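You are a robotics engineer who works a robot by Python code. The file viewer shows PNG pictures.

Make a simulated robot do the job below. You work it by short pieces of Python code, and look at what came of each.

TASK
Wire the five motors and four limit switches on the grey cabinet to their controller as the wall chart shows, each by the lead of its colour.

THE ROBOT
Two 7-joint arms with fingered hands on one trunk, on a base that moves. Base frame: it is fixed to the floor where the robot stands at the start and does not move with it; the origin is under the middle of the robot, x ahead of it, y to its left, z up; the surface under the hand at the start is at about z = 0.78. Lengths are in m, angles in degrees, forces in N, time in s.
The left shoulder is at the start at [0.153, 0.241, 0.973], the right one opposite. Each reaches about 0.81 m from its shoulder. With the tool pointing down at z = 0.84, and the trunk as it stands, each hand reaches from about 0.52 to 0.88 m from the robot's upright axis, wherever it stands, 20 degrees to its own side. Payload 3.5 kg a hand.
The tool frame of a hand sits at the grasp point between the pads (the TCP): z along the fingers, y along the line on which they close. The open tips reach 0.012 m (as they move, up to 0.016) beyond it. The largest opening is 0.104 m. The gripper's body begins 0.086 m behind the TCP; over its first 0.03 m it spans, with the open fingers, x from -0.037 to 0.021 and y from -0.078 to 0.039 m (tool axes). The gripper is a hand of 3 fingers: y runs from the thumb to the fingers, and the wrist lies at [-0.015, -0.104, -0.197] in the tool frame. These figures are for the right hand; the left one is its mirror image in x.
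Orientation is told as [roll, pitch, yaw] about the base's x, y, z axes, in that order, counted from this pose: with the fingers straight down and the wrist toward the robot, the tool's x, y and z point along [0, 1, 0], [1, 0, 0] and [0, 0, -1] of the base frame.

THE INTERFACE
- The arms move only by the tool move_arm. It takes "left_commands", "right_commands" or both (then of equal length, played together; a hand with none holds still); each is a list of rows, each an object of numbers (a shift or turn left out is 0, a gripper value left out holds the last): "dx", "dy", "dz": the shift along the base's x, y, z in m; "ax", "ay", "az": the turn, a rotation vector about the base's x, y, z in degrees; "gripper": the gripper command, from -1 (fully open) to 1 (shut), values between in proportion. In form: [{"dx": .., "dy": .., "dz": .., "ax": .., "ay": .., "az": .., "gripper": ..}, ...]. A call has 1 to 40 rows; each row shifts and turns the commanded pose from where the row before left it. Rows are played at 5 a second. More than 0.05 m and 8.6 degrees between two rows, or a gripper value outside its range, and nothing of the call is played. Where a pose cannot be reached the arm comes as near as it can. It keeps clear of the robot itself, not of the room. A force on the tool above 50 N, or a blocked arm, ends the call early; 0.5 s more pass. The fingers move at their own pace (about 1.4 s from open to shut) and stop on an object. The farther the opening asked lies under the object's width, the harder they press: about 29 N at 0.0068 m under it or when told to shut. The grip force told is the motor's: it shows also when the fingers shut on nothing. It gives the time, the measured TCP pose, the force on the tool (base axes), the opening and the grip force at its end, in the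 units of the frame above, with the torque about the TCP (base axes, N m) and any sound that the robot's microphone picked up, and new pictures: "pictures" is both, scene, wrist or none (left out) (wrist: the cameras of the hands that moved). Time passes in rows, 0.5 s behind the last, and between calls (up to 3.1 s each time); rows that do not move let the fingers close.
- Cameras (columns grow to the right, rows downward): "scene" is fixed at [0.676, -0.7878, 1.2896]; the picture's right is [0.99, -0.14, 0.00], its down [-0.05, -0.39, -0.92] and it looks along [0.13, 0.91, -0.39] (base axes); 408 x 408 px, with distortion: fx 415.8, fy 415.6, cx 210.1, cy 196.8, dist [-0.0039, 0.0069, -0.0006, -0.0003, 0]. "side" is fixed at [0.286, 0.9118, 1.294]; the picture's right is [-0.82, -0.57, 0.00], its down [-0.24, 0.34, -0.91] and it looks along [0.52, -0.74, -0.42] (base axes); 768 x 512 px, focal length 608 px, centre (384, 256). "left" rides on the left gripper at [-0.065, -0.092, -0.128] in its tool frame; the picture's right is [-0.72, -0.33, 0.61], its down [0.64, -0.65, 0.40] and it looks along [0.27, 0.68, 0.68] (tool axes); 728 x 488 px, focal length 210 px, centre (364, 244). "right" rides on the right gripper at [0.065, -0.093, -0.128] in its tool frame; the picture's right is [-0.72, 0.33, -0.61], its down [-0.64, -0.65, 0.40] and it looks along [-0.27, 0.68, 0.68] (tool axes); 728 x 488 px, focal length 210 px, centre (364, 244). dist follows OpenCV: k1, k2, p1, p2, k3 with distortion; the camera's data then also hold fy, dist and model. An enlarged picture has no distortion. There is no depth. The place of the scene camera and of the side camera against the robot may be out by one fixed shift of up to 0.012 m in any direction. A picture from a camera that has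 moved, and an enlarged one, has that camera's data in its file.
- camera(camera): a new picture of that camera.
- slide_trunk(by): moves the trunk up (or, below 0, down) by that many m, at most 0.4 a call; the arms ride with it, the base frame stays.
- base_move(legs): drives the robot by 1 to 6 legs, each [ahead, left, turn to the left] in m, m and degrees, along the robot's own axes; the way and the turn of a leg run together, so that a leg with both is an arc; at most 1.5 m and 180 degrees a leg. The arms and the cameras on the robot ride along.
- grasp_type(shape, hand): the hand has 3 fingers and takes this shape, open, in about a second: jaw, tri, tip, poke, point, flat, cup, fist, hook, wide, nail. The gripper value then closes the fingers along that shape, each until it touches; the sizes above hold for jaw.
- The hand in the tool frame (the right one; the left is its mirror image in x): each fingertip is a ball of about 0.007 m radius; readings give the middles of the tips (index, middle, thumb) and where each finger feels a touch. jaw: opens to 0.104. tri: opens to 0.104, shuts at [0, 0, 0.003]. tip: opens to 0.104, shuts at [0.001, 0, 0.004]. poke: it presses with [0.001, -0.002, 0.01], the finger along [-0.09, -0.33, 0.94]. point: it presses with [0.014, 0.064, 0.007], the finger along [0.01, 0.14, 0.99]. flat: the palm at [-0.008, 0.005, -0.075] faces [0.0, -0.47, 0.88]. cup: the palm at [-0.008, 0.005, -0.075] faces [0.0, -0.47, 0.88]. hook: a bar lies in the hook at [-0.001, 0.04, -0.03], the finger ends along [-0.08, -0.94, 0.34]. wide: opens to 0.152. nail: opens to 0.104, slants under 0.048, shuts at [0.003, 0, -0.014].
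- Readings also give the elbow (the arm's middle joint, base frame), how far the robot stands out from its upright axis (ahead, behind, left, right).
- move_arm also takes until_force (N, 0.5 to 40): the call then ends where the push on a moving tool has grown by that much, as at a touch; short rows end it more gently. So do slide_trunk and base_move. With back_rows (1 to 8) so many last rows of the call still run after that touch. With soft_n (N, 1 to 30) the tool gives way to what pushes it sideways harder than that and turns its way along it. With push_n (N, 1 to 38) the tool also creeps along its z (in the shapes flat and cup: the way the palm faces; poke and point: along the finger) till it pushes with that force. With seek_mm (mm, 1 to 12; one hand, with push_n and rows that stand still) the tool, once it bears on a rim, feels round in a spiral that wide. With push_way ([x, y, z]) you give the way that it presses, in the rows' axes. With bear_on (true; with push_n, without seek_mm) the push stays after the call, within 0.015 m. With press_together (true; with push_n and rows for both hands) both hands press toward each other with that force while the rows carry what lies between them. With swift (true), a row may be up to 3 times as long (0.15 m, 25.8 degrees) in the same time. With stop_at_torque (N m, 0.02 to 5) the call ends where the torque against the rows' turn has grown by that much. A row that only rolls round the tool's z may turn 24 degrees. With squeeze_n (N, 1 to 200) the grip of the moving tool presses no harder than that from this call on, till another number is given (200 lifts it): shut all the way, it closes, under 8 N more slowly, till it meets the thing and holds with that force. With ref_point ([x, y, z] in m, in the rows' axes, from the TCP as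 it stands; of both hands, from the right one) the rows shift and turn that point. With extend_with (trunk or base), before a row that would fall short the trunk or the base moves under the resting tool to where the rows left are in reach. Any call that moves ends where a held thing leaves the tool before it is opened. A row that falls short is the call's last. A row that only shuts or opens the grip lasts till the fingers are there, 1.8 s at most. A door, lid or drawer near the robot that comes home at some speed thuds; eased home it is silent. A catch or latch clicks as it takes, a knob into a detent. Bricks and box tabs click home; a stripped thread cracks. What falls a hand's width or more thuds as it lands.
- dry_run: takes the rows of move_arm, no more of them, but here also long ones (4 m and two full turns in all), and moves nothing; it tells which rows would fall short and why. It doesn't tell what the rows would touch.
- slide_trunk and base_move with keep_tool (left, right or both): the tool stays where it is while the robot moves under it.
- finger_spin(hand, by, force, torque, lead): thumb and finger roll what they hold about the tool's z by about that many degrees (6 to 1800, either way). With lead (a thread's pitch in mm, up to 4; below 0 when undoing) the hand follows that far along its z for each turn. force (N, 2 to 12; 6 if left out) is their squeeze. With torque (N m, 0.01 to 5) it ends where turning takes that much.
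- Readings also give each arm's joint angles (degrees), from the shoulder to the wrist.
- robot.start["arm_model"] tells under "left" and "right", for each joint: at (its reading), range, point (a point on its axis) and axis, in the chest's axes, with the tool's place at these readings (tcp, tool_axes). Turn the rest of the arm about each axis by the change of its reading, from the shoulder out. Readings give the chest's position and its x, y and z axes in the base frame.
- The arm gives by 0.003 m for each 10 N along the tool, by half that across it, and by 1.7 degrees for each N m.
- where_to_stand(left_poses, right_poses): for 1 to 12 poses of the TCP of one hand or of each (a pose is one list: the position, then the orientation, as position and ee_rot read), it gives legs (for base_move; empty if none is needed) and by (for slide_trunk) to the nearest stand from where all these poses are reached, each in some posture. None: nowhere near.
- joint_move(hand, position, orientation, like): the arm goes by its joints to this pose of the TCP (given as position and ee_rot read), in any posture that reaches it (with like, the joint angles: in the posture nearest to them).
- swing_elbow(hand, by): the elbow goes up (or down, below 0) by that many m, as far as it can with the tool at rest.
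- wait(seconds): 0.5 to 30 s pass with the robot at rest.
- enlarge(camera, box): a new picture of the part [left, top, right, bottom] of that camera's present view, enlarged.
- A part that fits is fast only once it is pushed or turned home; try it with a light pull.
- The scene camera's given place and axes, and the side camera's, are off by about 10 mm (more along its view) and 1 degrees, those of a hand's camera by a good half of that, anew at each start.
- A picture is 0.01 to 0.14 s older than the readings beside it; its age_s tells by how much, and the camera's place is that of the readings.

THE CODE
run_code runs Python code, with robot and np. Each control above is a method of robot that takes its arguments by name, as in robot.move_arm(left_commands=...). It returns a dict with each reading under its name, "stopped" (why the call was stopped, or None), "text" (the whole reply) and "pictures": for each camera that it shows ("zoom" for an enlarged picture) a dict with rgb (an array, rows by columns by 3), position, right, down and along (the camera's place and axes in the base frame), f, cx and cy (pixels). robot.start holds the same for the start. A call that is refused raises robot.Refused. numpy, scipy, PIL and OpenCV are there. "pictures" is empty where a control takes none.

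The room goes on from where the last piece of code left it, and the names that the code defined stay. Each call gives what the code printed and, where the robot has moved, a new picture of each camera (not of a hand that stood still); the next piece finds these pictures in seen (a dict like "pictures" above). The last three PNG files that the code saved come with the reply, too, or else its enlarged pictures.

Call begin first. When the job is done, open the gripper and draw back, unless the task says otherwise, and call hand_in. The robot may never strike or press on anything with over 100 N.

Request:
begin()

```text
The code runs in /workdir/runs/start0.
time_s: 0.0
left_position: [0.4292, 0.3705, 1.0819]
left_ee_rot: [0.0, 0.0, -0.1]
left_contact_force: [0.3, -0.1, 0.0]
left_torque: [0.0, -0.03, 0.0]
left_finger_gap: 0.1035
left_grasp_force: 0.1
left_shape: jaw
left_fingertips: [[-0.0065, 0.0582, 0.0029], [0.0114, 0.0594, 0.0049], [-0.0004, -0.059, 0.0014]]
left_joint angles: [151.7, 73.4, -65.5, 110.0, 100.8, -115.2, 39.3]
left_elbow: [0.2323, 0.5196, 1.0534]
right_position: [0.4649, 0.0221, 1.0441]
right_ee_rot: [0.0, 0.0, -0.1]
right_contact_force: [-0.4, 0.1, 1.1]
right_torque: [0.0, 0.04, 0.03]
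right_finger_gap: 0.1034
right_grasp_force: 0.0
right_shape: jaw
right_fingertips: [[0.006, 0.0577, 0.004], [-0.0111, 0.0591, 0.0039], [0.0001, -0.059, 0.0022]]
right_joint angles: [141.4, 6.1, -65.0, 99.4, -93.8, 115.0, -89.2]
right_elbow: [0.41, -0.2447, 1.1325]
trunk travel left (down, up): [-0.075, 0.679]
robot x, y, heading: [0.0032, 0.0024, -0.1]
stands out: [0.54, 0.24, 0.591, 0.308]
chest position: [0.1338, 0.0004, 0.9813]
chest axes: [[0.9282, 0.0, -0.3722], [0.0, 1.0, 0.0], [0.3722, 0.0, 0.9282]]
at 0 s; pictures: scene, right, left, side
```

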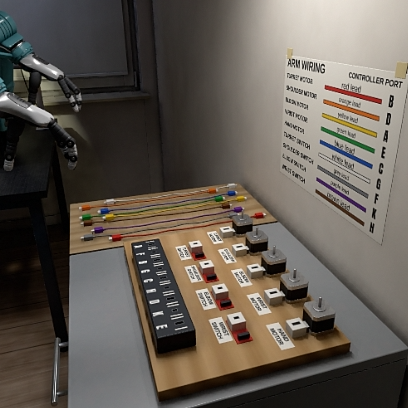

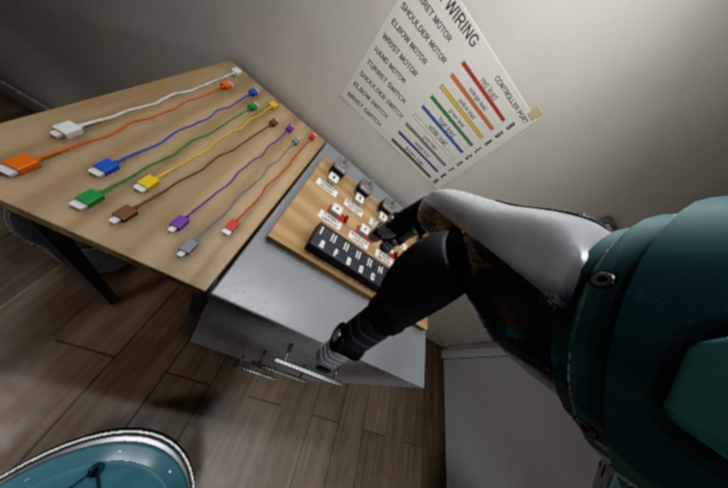

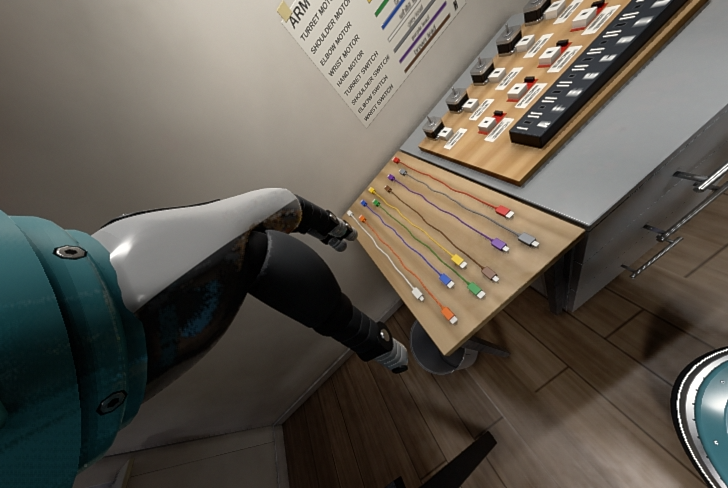

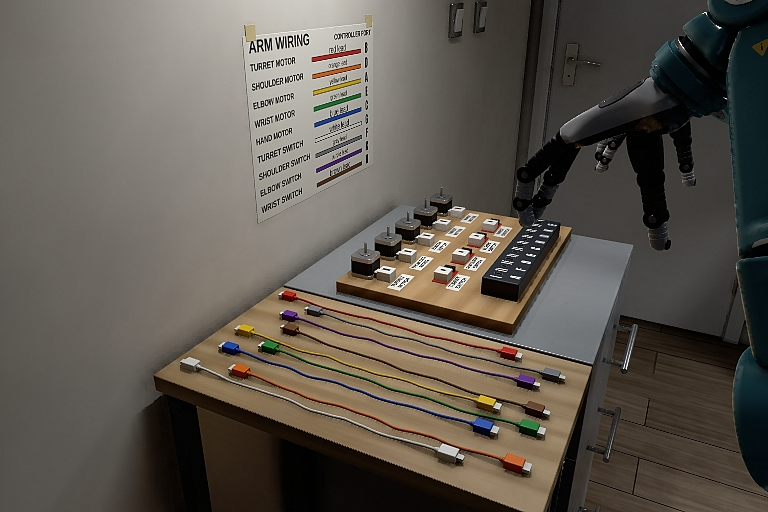

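```python
import numpy as np, cv2, json
from PIL import Image
print(robot.start.keys())
print(robot.start['arm_model'])
for k,v in robot.start['pictures'].items():
    print(k,{a:b for a,b in v.items() if a!='rgb'})
def save(p,name):
    Image.fromarray(np.asarray(p['rgb']).astype('uint8')).save(name)
r=robot.enlarge(camera='scene',box=[270,40,408,250]); print(r['text']); save(r['pictures']['zoom'],'a.png')
r=robot.enlarge(camera='side',box=[230,10,400,230]); save(r['pictures']['zoom'],'b.png')
r=robot.enlarge(camera='scene',box=[120,200,360,408]); save(r['pictures']['zoom'],'c.png')
print({a:b for a,b in r['pictures']['zoom'].items() if a!='rgb'}, r['pictures']['zoom']['rgb'].shape)
```

```text
dict_keys(['stopped', 'text', 'time_s', 'left_position', 'left_ee_rot', 'left_contact_force', 'left_torque', 'left_finger_gap', 'left_grasp_force', 'left_shape', 'left_fingertips', 'left_joint angles', 'left_elbow', 'right_position', 'right_ee_rot', 'right_contact_force', 'right_torque', 'right_finger_gap', 'right_grasp_force', 'right_shape', 'right_fingertips', 'right_joint angles', 'right_elbow', 'trunk travel left (down, up)', 'robot x, y, heading', 'stands out', 'chest position', 'chest axes', 'pictures', 'arm_model'])
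{'left': {'at': [151.67, 73.36, -65.47, 110.01, 100.82, -115.17, 39.25], 'range': [[-66.0, 170.0], [-23.0, 147.0], [-147.0, 147.0], [2.0, 144.0], [-164.0, 164.0], [-115.0, 115.0], [-172.0, 172.0]], 'point': [[0.02, 0.1735, 0.0], [0.02, 0.2405, 0.0], [0.0323, 0.3272, 0.0228], [0.0624, 0.522, 0.1037], [0.0664, 0.4943, 0.1931], [0.0662, 0.3859, 0.3483], [0.1132, 0.3859, 0.3198]], 'axis': [[0.0, -1.0, 0.0], [-0.8803, 0.0, 0.4745], [-0.1359, -0.9581, -0.2521], [0.9896, -0.1189, -0.0815], [0.0013, 0.5726, -0.8198], [-0.3273, -0.7744, -0.5414], [-0.8558, 0.0, 0.5174]], 'slides': [False, False, False, False, False, False, False], 'tcp': [0.2365, 0.3708, 0.204], 'tool_axes': [[-0.0001, 1.0, -0.0001], [0.9282, 0.0001, 0.3721], [0.3721, 0.0, -0.9282]]}, 'right': {'at': [141.44, 6.08, -64.96, 99.37, -93.81, 115.01, -89.18], 'range': [[-66.0, 170.0], [-23.0, 147.0], [-147.0, 147.0], [2.0, 144.0], [-164.0, 164.0], [-115.0, 115.0], [-172.0, 172.0]], 'point': [[0.02, -0.1735, 0.0], [0.02, -0.2405, 0.0], [0.0761, -0.2501, 0.0704], [0.1992, -0.2466, 0.2442], [0.1826, -0.1646, 0.2864], [0.1129, 0.0069, 0.3257], [0.16, 0.0069, 0.2972]], 'axis': [[0.0, -1.0, 0.0], [0.7819, 0.0, -0.6234], [0.6199, -0.1059, 0.7775], [-0.7364, -0.4208, 0.5297], [-0.3685, 0.9061, 0.2077], [-0.5173, -0.0142, -0.8557], [0.8558, 0.0, -0.5173]], 'slides': [False, False, False, False, False, False, False], 'tcp': [0.2832, 0.022, 0.1815], 'tool_axes': [[0.0001, 1.0, 0.0001], [0.9282, -0.0002, 0.3721], [0.3721, 0.0001, -0.9282]]}}
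scene {'position': array([ 0.676 , -0.7878,  1.2896]), 'right': array([ 0.9903, -0.1389,  0.    ]), 'down': array([-0.0547, -0.3901, -0.9191]), 'along': array([ 0.1277,  0.9102, -0.3939]), 'f': 415.8, 'cx': 210.1, 'cy': 196.8, 'fy': 415.6, 'dist': array([-0.0039,  0.0069, -0.0006, -0.0003,  0.    ]), 'model': 'radial', 'age_s': 0.078}
right {'position': array([0.3729, 0.0886, 1.1728]), 'right': array([ 0.3255, -0.7187,  0.6144]), 'down': array([-0.6534, -0.6407, -0.4033]), 'along': array([ 0.6835, -0.2702, -0.678 ]), 'f': 210.1, 'cx': 364.0, 'cy': 244.0, 'age_s': 0.024}
left {'position': array([0.3378, 0.3052, 1.2116]), 'right': array([-0.3255, -0.7186, -0.6146]), 'down': array([-0.6529,  0.641 , -0.4036]), 'along': array([ 0.684 ,  0.2698, -0.6778]), 'f': 210.1, 'cx': 364.0, 'cy': 244.0, 'age_s': 0.035}
side {'position': array([0.286 , 0.9118, 1.294 ]), 'right': array([-0.8196, -0.573 ,  0.    ]), 'down': array([-0.2397,  0.3428, -0.9083]), 'along': array([ 0.5204, -0.7444, -0.4183]), 'f': 607.5, 'cx': 384.0, 'cy': 256.0, 'age_s': 0.074}
1.94 times; it has an f, cx and cy of its own
{'position': array([ 0.676 , -0.7878,  1.2896]), 'right': array([ 0.9903, -0.1389,  0.    ]), 'down': array([-0.0547, -0.3901, -0.9191]), 'along': array([ 0.1277,  0.9102, -0.3939]), 'f': 706.0, 'cx': 152.9, 'cy': 46.8, 'age_s': 0.078} (408, 408, 3)
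at 0 s; pictures: a.png, b.png, c.png
```

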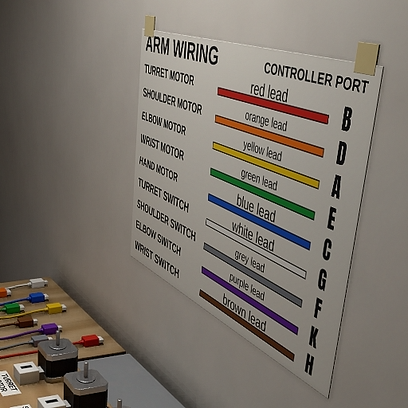

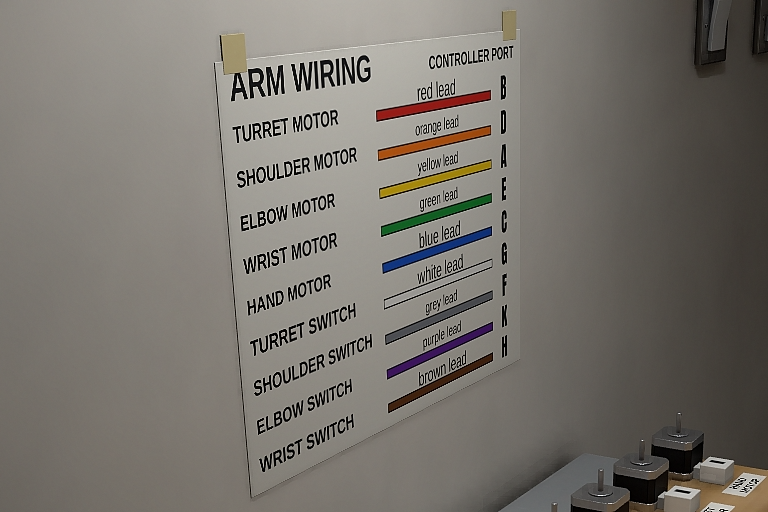

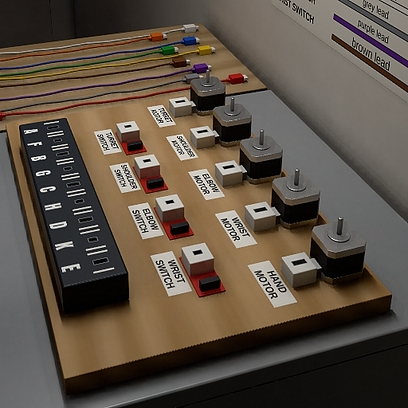

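```python
r=robot.enlarge(camera='side',box=[440,330,580,490]); save(r['pictures']['zoom'],'a.png')
r=robot.enlarge(camera='side',box=[170,280,340,390]); save(r['pictures']['zoom'],'b.png')
r=robot.enlarge(camera='side',box=[330,180,580,330]); save(r['pictures']['zoom'],'c.png')
```

```text
at 0 s; pictures: a.png, b.png, c.png
```

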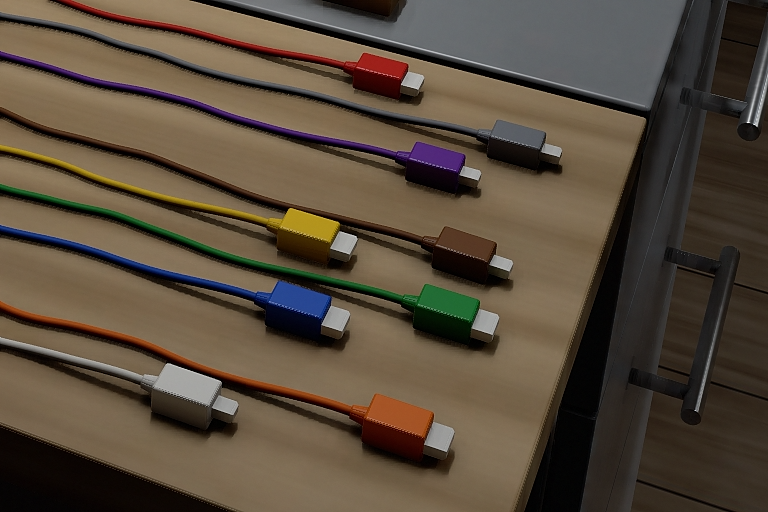

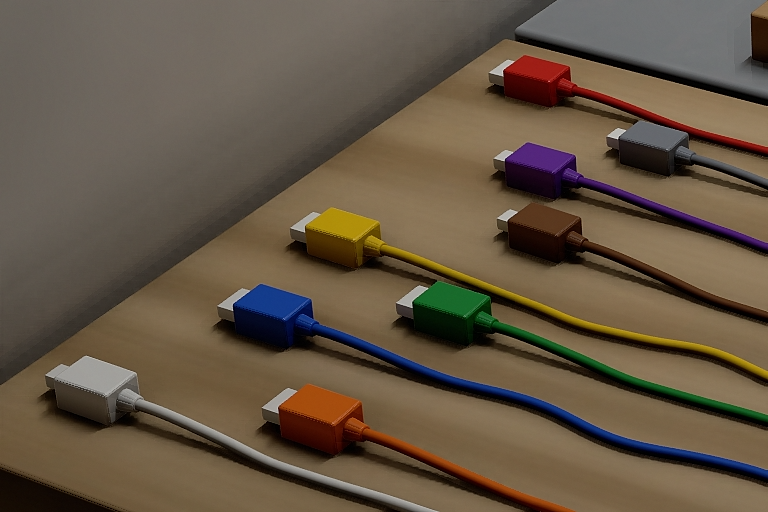

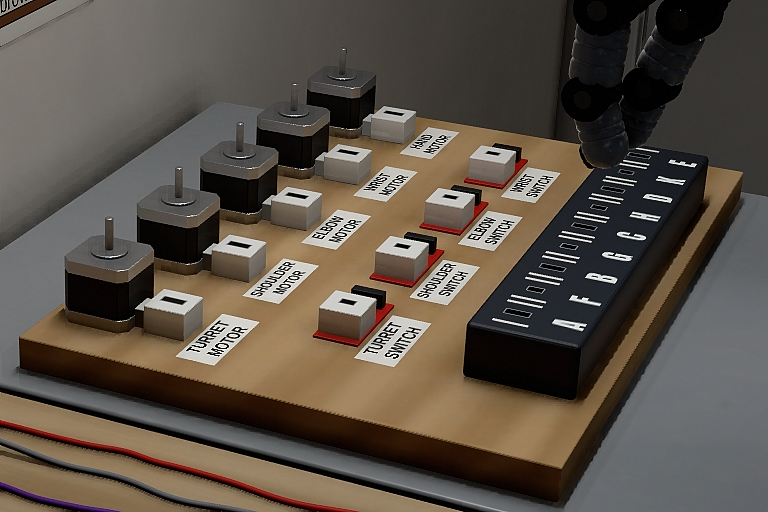

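```python
r=robot.enlarge(camera='scene',box=[125,285,205,365]); save(r['pictures']['zoom'],'a.png')
r=robot.enlarge(camera='scene',box=[120,230,200,310]); save(r['pictures']['zoom'],'b.png')
r=robot.enlarge(camera='scene',box=[210,260,320,360]); save(r['pictures']['zoom'],'c.png')
```

```text
at 0 s; pictures: a.png, b.png, c.png
```

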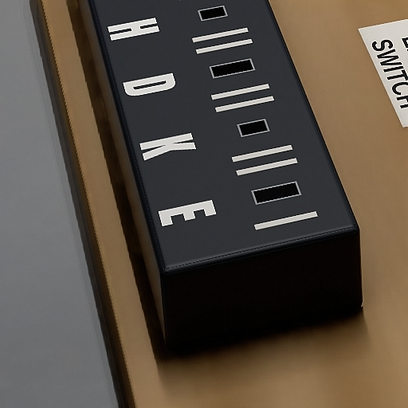

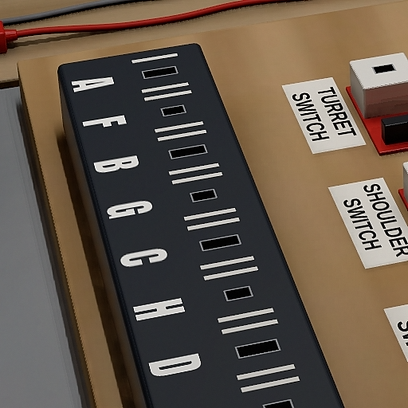

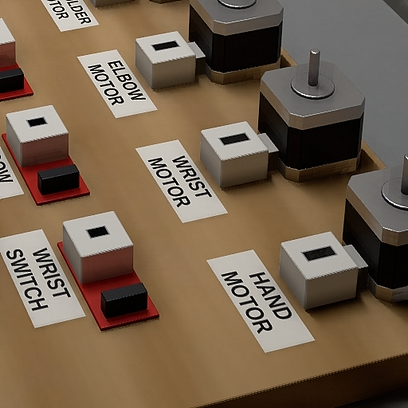

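```python
import time
from scipy.spatial.transform import Rotation as Rot
def ray(p,u,v):
    d=p['along']+p['right']*(u-p['cx'])/p['f']+p['down']*(v-p['cy'])/p.get('fy',p['f'])
    return np.array(p['position']),d/np.linalg.norm(d)
def proj(p,X):
    d=np.asarray(X)-p['position']; z=d@p['along']
    return np.stack([p['cx']+p['f']*(d@p['right'])/z,p['cy']+p['f']*(d@p['down'])/z],-1)
def tri(obs):
    A=np.zeros((3,3));b=np.zeros(3)
    for p,u,v in obs:
        o,d=ray(p,u,v);M=np.eye(3)-np.outer(d,d);A+=M;b+=M@o
    X=np.linalg.solve(A,b)
    return X,[np.round(proj(p,X)-[u,v],1) for p,u,v in obs]
def onz(p,u,v,z):
    o,d=ray(p,u,v);return o+d*(z-o[2])/d[2]
P0=robot.start['pictures']
zs=robot.enlarge(camera='side',box=[330,180,580,330])['pictures']['zoom']
zc=robot.enlarge(camera='scene',box=[120,200,360,408])['pictures']['zoom']
np.set_printoptions(precision=4,suppress=True,linewidth=150)
for n,a,b in [('turret m',(173,300),(180,102)),('sh m',(238,245),(201,130)),('el m',(296,195),(229,166)),('wr m',(347,151),(260,209)),('hand m',(393,113),(299,262)),
 ('turret s',(347,300),(127,125)),('sh s',(401,245),(146,160)),('el s',(449,196),(168,201)),('wr s',(493,152),(196,251)),('A',(518,313),(54,129)),('E',(646,153),(99,261)),('shaft1',(109,217),(208,63)),('shaft5',(343,49),(339,219)),('board corner',(562,469),(6,124))]:
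    print(n,tri([(zs,*a),(zc,*b)]))
for n,uv in [('red n',(510,353)),('grey n',(552,374)),('purple n',(526,380)),('brown n',(535,408)),('yellow n',(487,402)),('green n',(530,426)),('blue n',(484,425)),('orange n',(515,461)),('white n',(449,452)),('red f',(289,296)),('white f',(190,364)),('orange f',(241,370)),('tbl',(155,377)),('tbl',(591,365))]:
    print(n,onz(P0['side'],*uv,0.79))
```

```text
turret m (array([0.8425, 0.1058, 0.8151]), [array([2.7, 2.5]), array([ 1.1, -1. ])])
sh m (array([0.8547, 0.0191, 0.8161]), [array([1. , 0.9]), array([ 0.5, -0.4])])
el m (array([ 0.8697, -0.0727,  0.8157]), [array([-0.7, -0.7]), array([-0.4,  0.4])])
wr m (array([ 0.8828, -0.1623,  0.8154]), [array([-1.1, -1. ]), array([-0.7,  0.6])])
hand m (array([ 0.8963, -0.2522,  0.8145]), [array([-2.2, -1.9]), array([-1.7,  1.5])])
turret s (array([0.7592, 0.0479, 0.8156]), [array([2.5, 1.8]), array([ 1.1, -0.8])])
sh s (array([ 0.7728, -0.0419,  0.8146]), [array([1.4, 1. ]), array([ 0.7, -0.5])])
el s (array([ 0.7857, -0.1308,  0.8145]), [array([0.4, 0.3]), array([ 0.2, -0.2])])
wr s (array([ 0.7988, -0.2209,  0.8147]), [array([-1.4, -0.9]), array([-1. ,  0.7])])
A (array([0.661 , 0.0285, 0.8277]), [array([2., 1.]), array([ 0.8, -0.4])])
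E (array([ 0.6977, -0.2416,  0.8305]), [array([-3.5, -1.5]), array([-2.5,  1.3])])
shaft1 (array([0.8822, 0.1187, 0.8657]), [array([-2.2, -2.4]), array([-0.9,  0.9])])
shaft5 (array([ 0.9364, -0.2457,  0.858 ]), [array([-1.4, -1.4]), array([-1.1,  1.1])])
board corner (array([0.5924, 0.1146, 0.7924]), [array([2.6, 1.1]), array([ 0.9, -0.4])])
red n [0.5653 0.1884 0.79  ]
grey n [0.4955 0.2031 0.79  ]
purple n [0.5197 0.2369 0.79  ]
brown n [0.4864 0.2864 0.79  ]
yellow n [0.5424 0.3108 0.79  ]
green n [0.4781 0.3226 0.79  ]
blue n [0.5255 0.3534 0.79  ]
orange n [0.4687 0.3887 0.79  ]
white n [0.5378 0.4193 0.79  ]
red f [0.9531 0.2453 0.79  ]
white f [0.9289 0.4767 0.79  ]
orange f [0.8581 0.4451 0.79  ]
tbl [0.9434 0.5248 0.79  ]
tbl [0.4578 0.1504 0.79  ]
at 0 s; pictures: 011_zoom.png, 012_zoom.png
```

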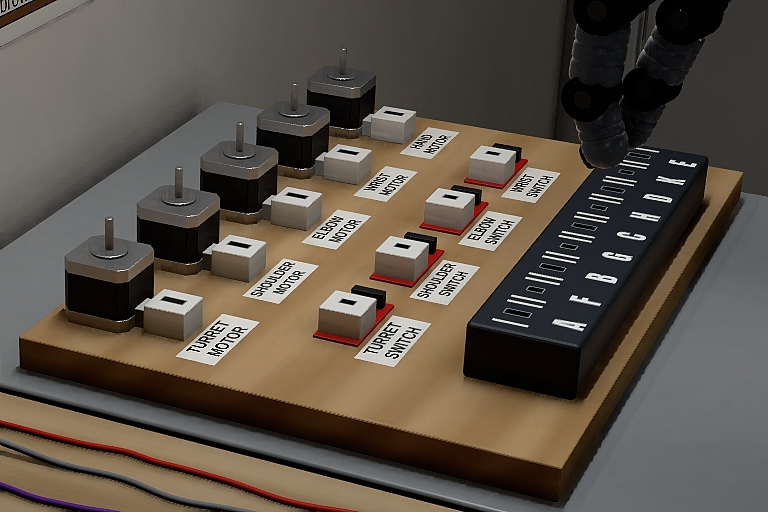

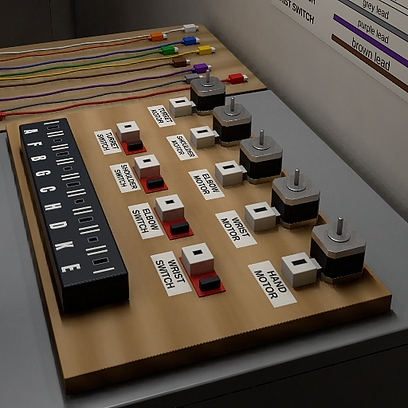

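```python
for sh in ['tip','tri','nail']:
    r=robot.grasp_type(shape=sh,hand='right')
    print(sh,r['right_fingertips'],r['right_finger_gap'])
    for g in [0.4,0.65,1]:
        r=robot.move_arm(right_commands=[{'gripper':g}])
        print('  ',g,r['right_fingertips'],r['right_finger_gap'],r['right_grasp_force'])
        if g==0.65:
            z=robot.enlarge(camera='right',box=[264,170,504,330])['pictures']['zoom']
            z2=robot.enlarge(camera='scene',box=[0,70,110,180])['pictures']['zoom']
            im=np.zeros((488,728+408,3),'uint8'); im[:,:728]=z['rgb']; im[:408,728:]=z2['rgb']
            Image.fromarray(im).save(sh+'.png')
print(r['text'])
```

```text
tip [[0.0014, 0.0579, 0.0037], [-0.009, -0.003, -0.0427], [0.0001, -0.059, 0.0022]] 0.0986
   0.4 [[0.0002, 0.0205, 0.0044], [-0.009, -0.004, -0.0468], [-0.0002, -0.0239, 0.0033]] 0.0277 0.2
   0.65 [[0.0007, 0.0124, 0.0031], [-0.0085, -0.0039, -0.0488], [-0.0004, -0.0135, 0.0021]] 0.0185 0.1
   1 [[0.0016, 0.0025, 0.0041], [-0.0089, -0.0039, -0.05], [-0.0025, -0.0044, 0.0024]] 0.0001 28.9
tri [[0.0068, 0.0556, 0.0042], [-0.0096, 0.0536, 0.004], [-0.0007, -0.0503, 0.0045]] 0.0965
   0.4 [[0.0085, 0.0221, 0.0043], [-0.0098, 0.0221, 0.0037], [0.0001, -0.0213, 0.0031]] 0.0276 0.0
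   0.65 [[0.009, 0.0139, 0.0029], [-0.01, 0.0148, 0.0029], [0.0, -0.0125, 0.0023]] 0.0186 0.1
   1 [[0.0089, 0.002, 0.0036], [-0.0097, 0.0029, 0.0024], [0.0002, -0.0029, 0.002]] 0.0 28.8
nail [[0.0023, 0.0525, 0.0048], [-0.0092, -0.0066, -0.0439], [-0.0003, -0.0509, 0.0039]] 0.0955
   0.4 [[0.0025, 0.0221, -0.0142], [-0.0096, -0.0034, -0.0487], [0.0021, -0.0233, -0.0154]] 0.0309 0.0
   0.65 [[0.0023, 0.0175, -0.0141], [-0.0093, -0.0044, -0.0472], [0.0014, -0.0185, -0.0149]] 0.0195 0.0
   1 [[0.0042, 0.0053, -0.0129], [-0.0093, -0.0044, -0.0472], [0.0017, -0.0081, -0.0144]] 0.0 20.5
time_s: 16.8
left_position: [0.4292, 0.3705, 1.0819]
left_ee_rot: [0.0, 0.0, -0.1]
left_contact_force: [-0.1, -0.3, -0.4]
left_mean force: [0.07, 0.06, 0.04]
left_torque: [0.01, -0.03, 0.0]
left_finger_gap: 0.1035
left_grasp_force: 0.0
left_shape: jaw
left_fingertips: [[-0.0065, 0.0582, 0.0029], [0.0114, 0.0594, 0.0049], [-0.0004, -0.059, 0.0014]]
left_joint angles: [151.7, 73.4, -65.5, 110.0, 100.8, -115.2, 39.3]
left_elbow: [0.2323, 0.5196, 1.0534]
right_position: [0.4649, 0.0221, 1.0441]
right_ee_rot: [0.0, 0.0, -0.1]
right_contact_force: [-0.5, 0.2, 0.2]
right_mean force: [0.04, -0.21, -0.24]
right_torque: [0.0, 0.0, -0.02]
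right_finger_gap: 0.0
right_grasp_force: 20.5
right_shape: nail
right_fingertips: [[0.0042, 0.0053, -0.0129], [-0.0093, -0.0044, -0.0472], [0.0017, -0.0081, -0.0144]]
right_joint angles: [141.4, 6.1, -65.0, 99.4, -93.8, 115.0, -89.2]
right_elbow: [0.41, -0.2447, 1.1325]
right joints allow a turn about the tool's z of: [60.0, -80.0]
trunk travel left (down, up): [-0.075, 0.679]
robot x, y, heading: [0.0032, 0.0024, -0.1]
stands out: [0.514, 0.24, 0.591, 0.308]
chest position: [0.1338, 0.0004, 0.9813]
chest axes: [[0.9282, 0.0, -0.3722], [0.0, 1.0, 0.0], [0.3722, 0.0, 0.9282]]
at 17 s; pictures: scene, right, side, tip.png, tri.png, nail.png
```

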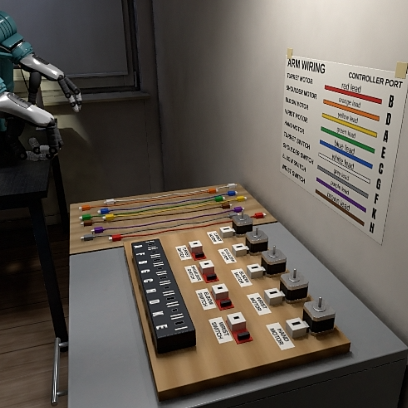

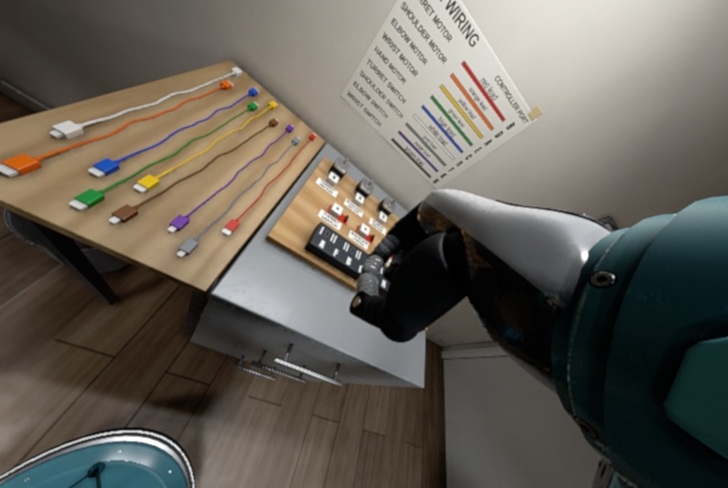

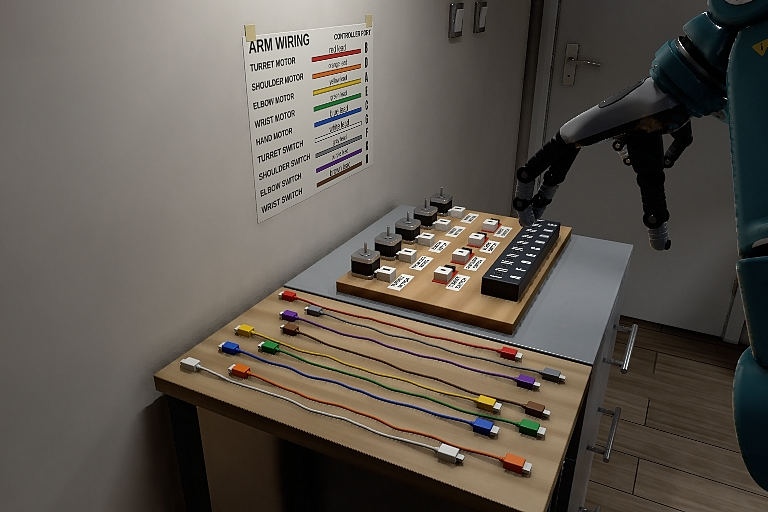

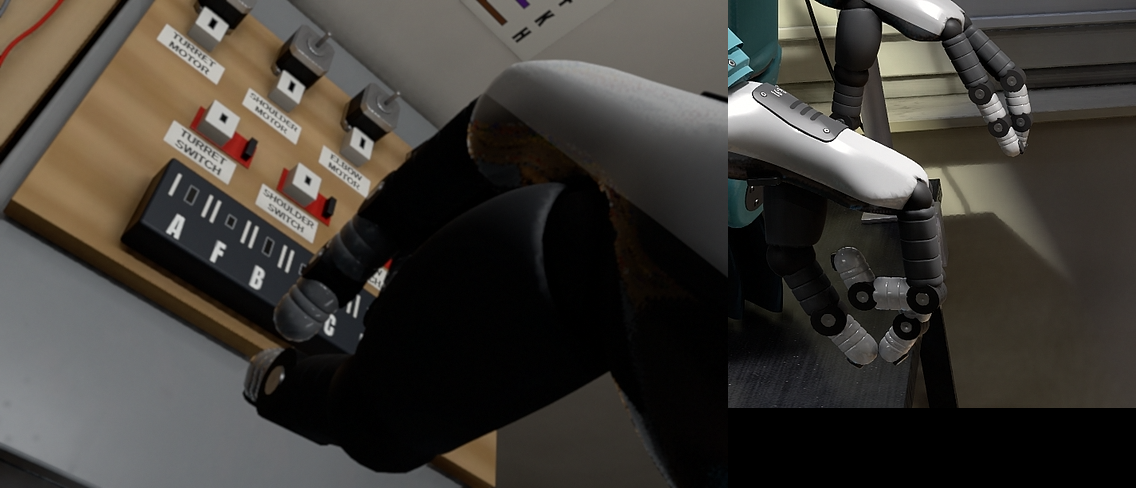

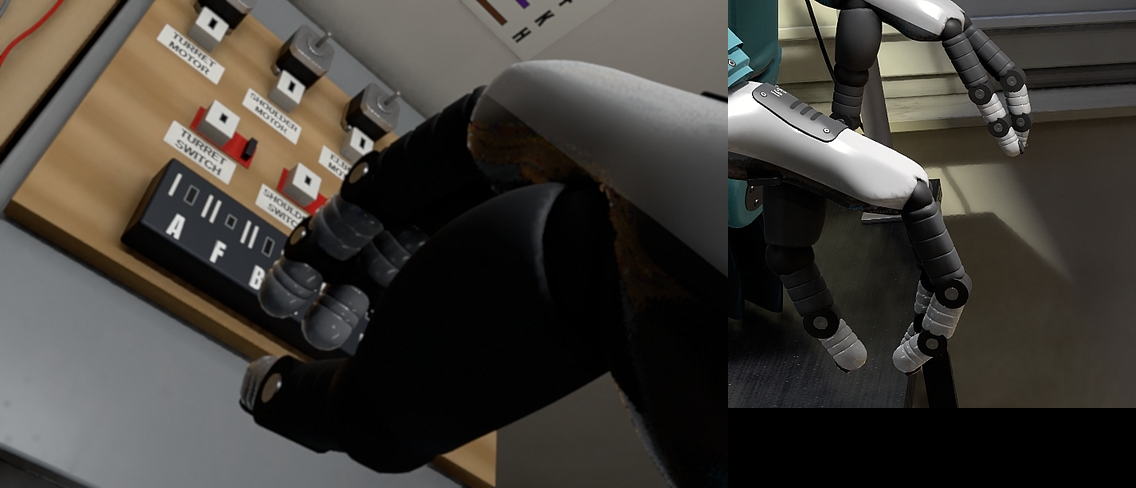

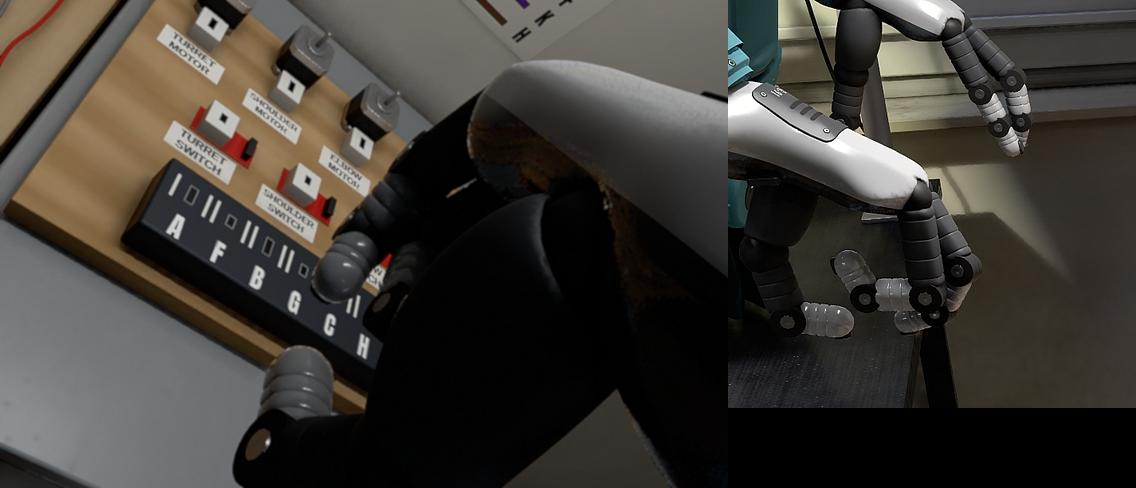

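```python
robot.grasp_type(shape='tip',hand='right'); r=robot.grasp_type(shape='tip',hand='left')
log=[]
def st(r):
    for k in ['left_position','left_ee_rot','left_joint angles','right_position','right_ee_rot','right_joint angles','trunk travel left (down, up)','chest position','chest axes','robot x, y, heading','stands out']:
        print(k,r[k])
    print('stopped',r['stopped'])
for i in range(4):
    r=robot.slide_trunk(by=0.1); log.append(r)
    print(r['trunk travel left (down, up)'],r['chest position'],r['chest axes'][0],r['left_position'],r['right_position'],r['stopped'])
st(r)
```

```text
[-0.175, 0.579] [0.0922, 0.0013, 1.0774] [0.9676, -0.0001, -0.2526] [0.4311, 0.3706, 1.1799] [0.4662, 0.0216, 1.1434] None
[-0.275, 0.479] [0.0542, 0.001, 1.1791] [0.9888, 0.0, -0.1495] [0.4309, 0.3702, 1.281] [0.4657, 0.0223, 1.2409] None
[-0.375, 0.379] [0.0277, 0.0, 1.2808] [0.9971, 0.0, -0.0767] [0.4309, 0.3715, 1.3794] [0.4664, 0.0214, 1.3426] None
[-0.475, 0.279] [0.0111, -0.0012, 1.3813] [0.9995, 0.0, -0.0304] [0.4303, 0.3705, 1.4813] [0.4644, 0.0211, 1.4426] None
left_position [0.4303, 0.3705, 1.4813]
left_ee_rot [-0.2, -0.1, 0.1]
left_joint angles [106.2, 56.9, -45.7, 92.5, 77.9, -114.8, 28.4]
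right_position [0.4644, 0.0211, 1.4426]
right_ee_rot [-0.1, 0.1, 0.0]
right_joint angles [124.2, 6.3, -81.8, 78.0, -96.0, 96.7, -109.1]
trunk travel left (down, up) [-0.475, 0.279]
chest position [0.0111, -0.0012, 1.3813]
chest axes [[0.9995, 0.0, -0.0304], [0.0, 1.0, -0.0001], [0.0304, 0.0001, 0.9995]]
robot x, y, heading [0.0032, 0.0024, -0.1]
stands out [0.532, 0.24, 0.556, 0.309]
stopped None
at 27 s; pictures: scene, right, left, side
```

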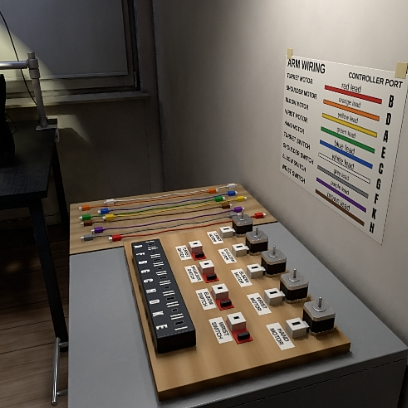

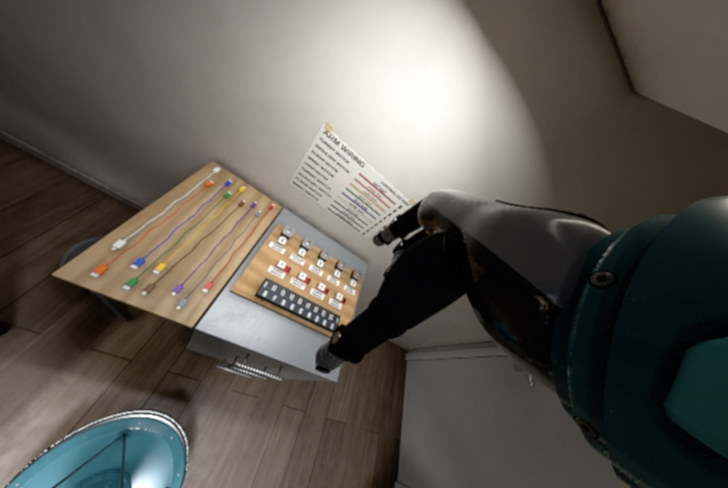

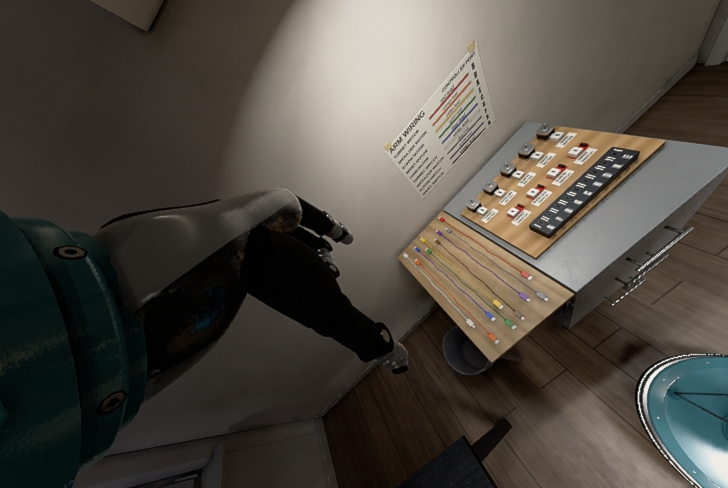

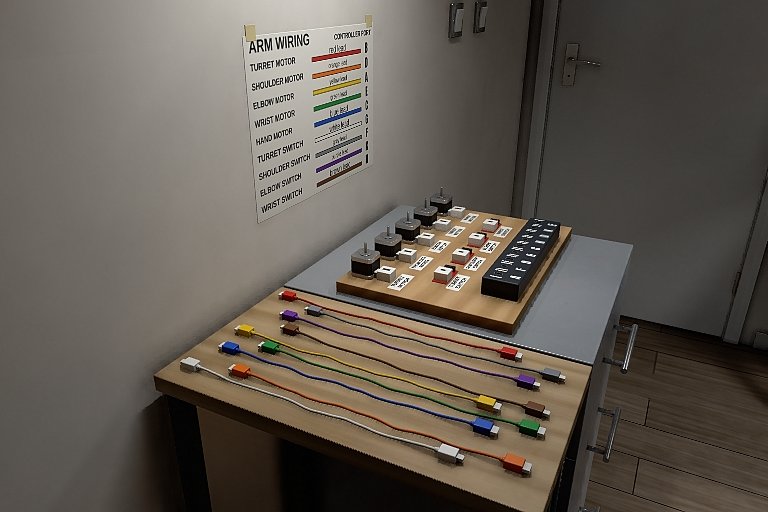

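```python
lib = r'''
import numpy as np, cv2, time
from PIL import Image, ImageDraw
from scipy.spatial.transform import Rotation as Rot
from scipy.optimize import least_squares
AM=robot.start['arm_model']
R0=np.array([[0,1,0],[1,0,0],[0,0,-1.]]).T
def Rrpy(e): return Rot.from_euler('xyz',e,degrees=True).as_matrix()@R0
def rpyR(R): return Rot.from_matrix(R@R0.T).as_euler('xyz',degrees=True)
def rv(a): return Rot.from_rotvec(np.radians(a)).as_matrix()
def rod(w,t):
    K=np.array([[0,-w[2],w[1]],[w[2],0,-w[0]],[-w[1],w[0],0]]); return np.eye(3)+np.sin(t)*K+(1-np.cos(t))*K@K
_M={}
for h in AM:
    m=AM[h]; ax=np.array(m['axis']); ax/=np.linalg.norm(ax,axis=1)[:,None]
    U,_,V=np.linalg.svd(np.array(m['tool_axes']).T)
    _M[h]=(np.array(m['at']),ax,np.array(m['point']),np.array(m['tcp']),U@V,np.array(m['range']))
def fk(h,q,full=False):
    at,ax,pt,tcp,Rt,rng=_M[h]; R=np.eye(3);t=np.zeros(3);P=[];A=[]
    for i in range(7):
        P.append(R@pt[i]+t);A.append(R@ax[i])
        Ri=rod(ax[i],np.radians(q[i]-at[i])); t=t+R@(pt[i]-Ri@pt[i]); R=R@Ri
    if full: return R@tcp+t,R@Rt,np.array(P),np.array(A)
    return R@tcp+t,R@Rt
def ik(h,p,R,q0,margin=3,it=80):
    rng=_M[h][5]; lo=rng[:,0]+margin; hi=rng[:,1]-margin; q=np.clip(np.array(q0,float),lo,hi)
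    for k in range(it):
        pp,RR,P,A=fk(h,q,True)
        e=np.r_[p-pp,0.25*Rot.from_matrix(R@RR.T).as_rotvec()]
        n=np.linalg.norm(e)
        if n<2e-4: break
        J=np.r_[np.cross(A,pp-P).T,0.25*A.T]
        for _ in range(3):
            dq=J.T@np.linalg.solve(J@J.T+(1e-4+0.02*n*n)*np.eye(6),e)
            bad=((q<=lo+1e-6)&(dq<0))|((q>=hi-1e-6)&(dq>0))
            if not bad.any(): break
            J[:,bad]=0
        m=np.abs(dq).max()
        if m>0.4: dq*=0.4/m
        q=np.clip(q+np.degrees(dq),lo,hi)
    return q,n
_CZ=[0.9813,1.0774,1.1791,1.2808,1.3813];_CX=[0.1338,0.0922,0.0542,0.0277,0.0111];_CS=[0.3722,0.2526,0.1495,0.0767,0.0304]
def chest(bx,by,hd,z):
    s=np.interp(z,[0.9]+_CZ,[0.48]+_CS);x=np.interp(z,[0.9]+_CZ,[0.172]+_CX)-0.003
    Rz=rv([0,0,hd]); return np.array([bx,by,0])+Rz@[x,0,z], Rz@rv([0,np.degrees(np.arcsin(s)),0])
def chest_of(r): return np.array(r['chest position']),np.array(r['chest axes']).T
'''
open('lib1.py','w').write(lib); exec(lib)
for r in log+[robot.start]:
    c,C=chest_of(r)
    for h in ['left','right']:
        p,R,P,A=fk(h,r[h+'_joint angles'],True)
        print(h,c+C@p-r[h+'_position'],rpyR(C@R)-r[h+'_ee_rot'], c+C@P[3]-r[h+'_elbow'])
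p,R,P,A=fk('right',r['right_joint angles'],True)
print((P-p)@R, A@R)
print(np.linalg.norm(P[3]-P[1]),np.linalg.norm(P[5]-P[3]))
for uv in [(130,410),(165,418),(186,440),(189,470),(80,420)]:
    print([onz(seen['right'],*uv,z) for z in (0.1,0.2,0.3)])
for uv in [(637,400),(650,365),(690,354),(650,440)]:
    print([onz(seen['left'],*uv,z) for z in (0.1,0.2,0.3)])
```

```text
left [ 0.0002  0.0006 -0.0001] [-0.0203  0.1289 -0.0241] [ 0.0021  0.0009 -0.0016]
right [-0.0004  0.0017 -0.0017] [ 0.0219 -0.011   0.0408] [ 0.0027  0.0007 -0.0018]
left [-0.0008  0.0016 -0.0013] [ 0.1142 -0.0165 -0.0006] [-0.0024  0.0002 -0.001 ]
right [-0.0003  0.0007  0.0003] [-0.0049 -0.1666  0.0137] [ 0.0003  0.0008 -0.0021]
left [-0.0006 -0.0006  0.0031] [-0.0815 -0.1507  0.0369] [ 0.0029 -0.0001  0.0006]
right [-0.0007 -0.0002  0.0011] [-0.0861 -0.0042  0.0307] [0.0041 0.0007 0.0009]
left [-0.0006 -0.0011  0.0005] [-0.1092 -0.1248 -0.0231] [-0.0005 -0.0025  0.0011]
right [ 0.0003 -0.0005  0.0001] [-0.0784  0.0001  0.0397] [-0.0022  0.0015 -0.0011]
left [-0.      0.001   0.0007] [-0.0384  0.0171  0.2138] [-0.0022  0.0029  0.0008]
right [-0.0006  0.0002 -0.0002] [-0.0415  0.0462  0.1018] [-0.0003 -0.0016  0.0011]
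[[-0.1953 -0.3119  0.0705]
 [-0.2623 -0.3119  0.0705]
 [-0.272  -0.2336  0.0261]
 [-0.2686 -0.0547 -0.0895]
 [-0.1866 -0.0544 -0.1348]
 [-0.0151 -0.1044 -0.1972]
 [-0.0151 -0.0713 -0.1532]] [[-1.     -0.      0.0007]
 [ 0.0006  0.4938  0.8696]
 [-0.1066  0.8647 -0.4909]
 [-0.4207 -0.4867 -0.7656]
 [ 0.9062 -0.2646 -0.3299]
 [-0.014  -0.7986  0.6018]
 [ 0.      0.6019  0.7986]]
0.30295789960455644 0.27991461124575934
[array([0.2008, 0.1097, 0.1   ]), array([0.2124, 0.1083, 0.2   ]), array([0.224 , 0.1068, 0.3   ])]
[array([ 0.2187, -0.0222,  0.1   ]), array([ 0.229 , -0.0147,  0.2   ]), array([ 0.2394, -0.0071,  0.3   ])]
[array([ 0.1834, -0.1534,  0.1   ]), array([ 0.1961, -0.1369,  0.2   ]), array([ 0.2089, -0.1205,  0.3   ])]
[array([ 0.1088, -0.2383,  0.1   ]), array([ 0.1266, -0.2161,  0.2   ]), array([ 0.1444, -0.1939,  0.3   ])]
[array([0.1295, 0.2198, 0.1   ]), array([0.1459, 0.2109, 0.2   ]), array([0.1624, 0.2019, 0.3   ])]
[array([0.1522, 0.139 , 0.1   ]), array([0.1644, 0.15  , 0.2   ]), array([0.1766, 0.1611, 0.3   ])]
[array([0.2257, 0.0055, 0.1   ]), array([0.233 , 0.0254, 0.2   ]), array([0.2404, 0.0453, 0.3   ])]
[array([ 0.2091, -0.1191,  0.1   ]), array([ 0.2175, -0.091 ,  0.2   ]), array([ 0.226 , -0.0628,  0.3   ])]
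[array([0.0485, 0.2106, 0.1   ]), array([0.0675, 0.2169, 0.2   ]), array([0.0866, 0.2232, 0.3   ])]
at 27 s; pictures: none, as the robot has not moved
```

```python
lib2=r'''
TH=8.5
RW=rv([0,0,TH])   # room axes in base frame
def W(x,y,z): return RW@np.array([x,y,z])
def toW(p): return np.asarray(p)@RW
def Rgrasp(axis,ydir,alpha,s):
    # plug axis = (s sin a,0,cos a) in tool; tool y = ydir
    a=np.asarray(axis,float);a=a/np.linalg.norm(a);y=np.asarray(ydir,float);y=y-a*(a@y);y/=np.linalg.norm(y)
    al=np.radians(alpha); at=np.array([s*np.sin(al),0,np.cos(al)]); yt=np.array([0,1.,0])
    return np.c_[a,y,np.cross(a,y)]@np.c_[at,yt,np.cross(at,yt)].T
_rs=np.random.RandomState(0)
def sols(h,p,R,c,C,n=24,margin=4):
    pc=C.T@(p-c);Rc=C.T@R;rng=_M[h][5];out=[]
    for i in range(n):
        q0=rng[:,0]+_rs.rand(7)*(rng[:,1]-rng[:,0])
        q,e=ik(h,pc,Rc,q0,margin,50)
        if e<1e-3:
            P=fk(h,q,True)[2]@C.T+c
            out.append((q,P[3],min((q-rng[:,0]).min(),(rng[:,1]-q).min())))
    return out
'''
open('lib2.py','w').write(lib2); exec(lib2)
def rep(name,h,p,R,bx,by,hd,z):
    c,C=chest(bx,by,hd,z); S=sols(h,np.array(p),R,c,C,30)
    S=[s for s in S if s[1][2]>0.9]
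    S.sort(key=lambda s:-s[2])
    print(name,h,(bx,by,hd,z),len(S),[(np.round(s[0]).astype(int).tolist(),np.round(s[1],2).tolist(),int(s[2])) for s in S[:2]])
t=time.time()
al=45
for z in (1.0,1.1):
  rep('far','left',[0.98,0.22,0.79],Rgrasp([1,0,0],[0,-1,0],al,1),0.16,0.2,0,z)
  rep('near','right',[0.59,0.22,0.79],Rgrasp([-1,0,0],[0,1,0],al,1),0.16,0.2,0,z)
  rep('near','right',[0.52,0.22,0.79],Rgrasp([-1,0,0],[0,1,0],al,1),0.16,0.2,0,z)
  rep('near','right',[0.52,0.22,0.79],Rgrasp([-1,0,0],[0,1,0],al,1),0.06,0.3,0,z)
  for by in (-0.4,-0.2,0.0):
    rep('ctl','right',[0.655,-0.2,0.845],Rgrasp([0,0,-1],[1,0,0],al,1),0.1,by,0,z)
    rep('mot','left',[0.85,-0.2,0.83],Rgrasp([0,0,-1],[1,0,0],al,1),0.1,by,0,z)
print(time.time()-t)
```

```text
far left (0.16, 0.2, 0, 1.0) 9 [([103, 7, -85, 40, 103, -34, -84], [0.6, 0.45, 0.96], 30), ([106, 7, -94, 40, 114, -31, -86], [0.6, 0.45, 0.97], 30)]
near right (0.16, 0.2, 0, 1.0) 0 []
near right (0.16, 0.2, 0, 1.0) 9 [([92, 26, -81, 103, 123, -67, -8], [0.57, -0.15, 0.91], 40), ([119, 22, -115, 103, -23, 49, 148], [0.59, -0.13, 1.02], 24)]
near right (0.06, 0.3, 0, 1.0) 3 [([115, 30, -111, 81, -25, 75, 137], [0.48, -0.07, 1.0], 34), ([99, 32, -86, 81, 136, -83, -31], [0.47, -0.08, 0.94], 27)]
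ctl right (0.1, -0.4, 0, 1.0) 0 []
mot left (0.1, -0.4, 0, 1.0) 17 [([100, 44, -77, 66, -72, 41, -154], [0.48, 0.03, 0.96], 17), ([125, -13, 127, 66, 120, 74, 132], [0.53, -0.21, 1.05], 9)]
ctl right (0.1, -0.2, 0, 1.0) 8 [([131, -15, -111, 80, -106, 107, -107], [0.51, -0.33, 1.08], 7), ([133, -16, -114, 80, 78, -104, 73], [0.51, -0.33, 1.09], 6)]
mot left (0.1, -0.2, 0, 1.0) 7 [([109, 22, -94, 68, -94, 29, -116], [0.53, 0.13, 0.98], 45), ([96, 21, -70, 68, 71, -42, 60], [0.53, 0.12, 0.93], 43)]
ctl right (0.1, 0.0, 0, 1.0) 7 [([147, 14, -129, 117, -108, 92, -100], [0.49, -0.29, 1.16], 18), ([150, 12, -133, 117, 75, -87, 82], [0.48, -0.28, 1.17], 14)]
mot left (0.1, 0.0, 0, 1.0) 0 []
far left (0.16, 0.2, 0, 1.1) 0 []
near right (0.16, 0.2, 0, 1.1) 14 [([75, 10, -72, 58, 115, -85, -34], [0.53, -0.06, 0.96], 29), ([78, 11, -80, 58, -57, 82, 144], [0.54, -0.07, 0.97], 27)]
near right (0.16, 0.2, 0, 1.1) 7 [([68, 19, -72, 83, 111, -77, -22], [0.51, -0.11, 0.93], 37), ([83, 20, -94, 83, 130, -64, -30], [0.53, -0.12, 0.99], 34)]
near right (0.06, 0.3, 0, 1.1) 10 [([89, 20, -101, 54, 144, -84, -52], [0.44, -0.02, 1.02], 20), ([89, 20, -102, 54, 144, -84, -52], [0.44, -0.02, 1.02], 19)]
ctl right (0.1, -0.4, 0, 1.1) 0 []
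mot left (0.1, -0.4, 0, 1.1) 15 [([80, 24, -54, 33, 103, -47, -1], [0.47, -0.06, 1.0], 30), ([77, 22, -41, 33, 91, -51, -1], [0.47, -0.07, 0.99], 30)]
ctl right (0.1, -0.2, 0, 1.1) 5 [([102, -16, -110, 66, -128, 105, -113], [0.48, -0.33, 1.08], 6), ([108, -19, -118, 66, 63, -100, 70], [0.48, -0.32, 1.1], 4)]
mot left (0.1, -0.2, 0, 1.1) 19 [([89, 8, -90, 36, 112, -26, 24], [0.49, 0.06, 1.02], 31), ([77, 3, -47, 36, 70, -39, 25], [0.48, 0.04, 0.98], 26)]
ctl right (0.1, 0.0, 0, 1.1) 10 [([115, 17, -123, 104, 52, -97, 77], [0.49, -0.31, 1.14], 17), ([113, 18, -121, 104, 50, -99, 76], [0.49, -0.31, 1.13], 16)]
mot left (0.1, 0.0, 0, 1.1) 0 []
16.829765558242798
at 27 s; pictures: none, as the robot has not moved
```

```python
lib3=r'''
S={'r':None}
def upd(r):
    if 'left_position' in r: S['r']=r
    return r
def pose(h,r=None):
    r=r or S['r']; return np.array(r[h+'_position']),Rrpy(r[h+'_ee_rot'])
def rows_to(p0,R0_,p,R,step=0.03,astep=6,n=None):
    d=np.asarray(p)-p0; w=Rot.from_matrix(R@R0_.T).as_rotvec(degrees=True)
    m=max(1,int(np.ceil(np.linalg.norm(d)/step)),int(np.ceil(np.linalg.norm(w)/astep)))
    if n: m=n
    return [dict(dx=d[0]/m,dy=d[1]/m,dz=d[2]/m,ax=w[0]/m,ay=w[1]/m,az=w[2]/m) for i in range(m)]
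def fl(rows): return [{k:float(v) for k,v in r.items()} for r in rows]
def brief(r,hs=('left','right')):
    for h in hs:
        p,R=pose(h,r)
        print(h,'W',np.round(toW(p),4),'rpyW',np.round(rpyR(RW.T@R),1),'F',r[h+'_contact_force'],'gap',r[h+'_finger_gap'],'gf',r[h+'_grasp_force'],'q',r[h+'_joint angles'],'elbW',np.round(toW(r[h+'_elbow']),2))
    if r.get('stopped'): print('STOPPED',r['stopped'])
def go(left=None,right=None,step=0.03,astep=6,dry=False,quiet=False,**kw):
    T={h:t for h,t in (('left',left),('right',right)) if t is not None}
    T={h:(t[0] if t[0] is not None else pose(h)[0],t[1] if t[1] is not None else pose(h)[1]) for h,t in T.items()}
    n=max(len(rows_to(*pose(h),*t,step,astep)) for h,t in T.items())
    RR={h:fl(rows_to(*pose(h),*t,n=n)) for h,t in T.items()}
    if dry:
        if n>40: RR={h:fl(rows_to(*pose(h),*t,n=40)) for h,t in T.items()}
        r=robot.dry_run(**{h+'_commands':v for h,v in RR.items()}); print(r['text']); return r
    for i in range(0,n,40):
        r=upd(robot.move_arm(**{h+'_commands':v[i:i+40] for h,v in RR.items()},**kw))
        if r['stopped']: break
    if not quiet or r['stopped']: brief(r,list(T))
    for h,t in T.items():
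        p,R=pose(h); e=np.linalg.norm(p-t[0]); ea=np.degrees(Rot.from_matrix(R@t[1].T).magnitude())
        if e>0.004 or ea>2: print('  OFF',h,np.round(toW(p-t[0]),4),round(ea,1))
    return r
def PW(x,y,z,rpy=None): return (W(x,y,z), None if rpy is None else RW@Rrpy(rpy))
def cam(c): return robot.camera(camera=c)['pictures'][c]
def zoom(c,box): return robot.enlarge(camera=c,box=[int(round(b)) for b in box])['pictures']['zoom']
'''
open('lib3.py','w').write(lib3); exec(lib3)
r=upd(robot.slide_trunk(by=-0.33)); brief(r)
go(right=PW(0.60,-0.10,1.02,[0,15,0]),dry=True)
go(right=PW(0.60,-0.10,1.02,[0,15,0]))
```

```text
left W [0.4785 0.3047 1.1526] rpyW [ 0.   0.1 -8.5] F [-0.5, 0.2, -0.2] gap 0.0979 gf 0.1 q [136.6, 69.6, -57.9, 106.2, 95.3, -115.3, 37.2] elbW [0.3  0.48 1.12]
right W [ 0.4627 -0.0461  1.1155] rpyW [ 0.  -0.1 -8.4] F [-0.3, -0.8, 0.2] gap 0.0987 gf 0.0 q [139.7, 8.2, -72.6, 95.0, -92.5, 107.1, -94.2] elbW [ 0.32 -0.31  1.22]
every row is in reach
right fingertips at the last pose, as now bent (base frame): [[0.663, -0.003, 1.001], [0.618, -0.019, 1.065], [0.551, -0.02, 1.032]]
right W [ 0.6011 -0.1008  1.0184] rpyW [ 0.1 15.1 -0.2] F [0.2, 0.3, -0.1] gap 0.0987 gf 0.1 q [127.9, 6.9, -85.5, 63.4, -90.6, 91.1, -131.2] elbW [ 0.36 -0.31  1.15]
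at 36 s; pictures: scene, right, left, side
```

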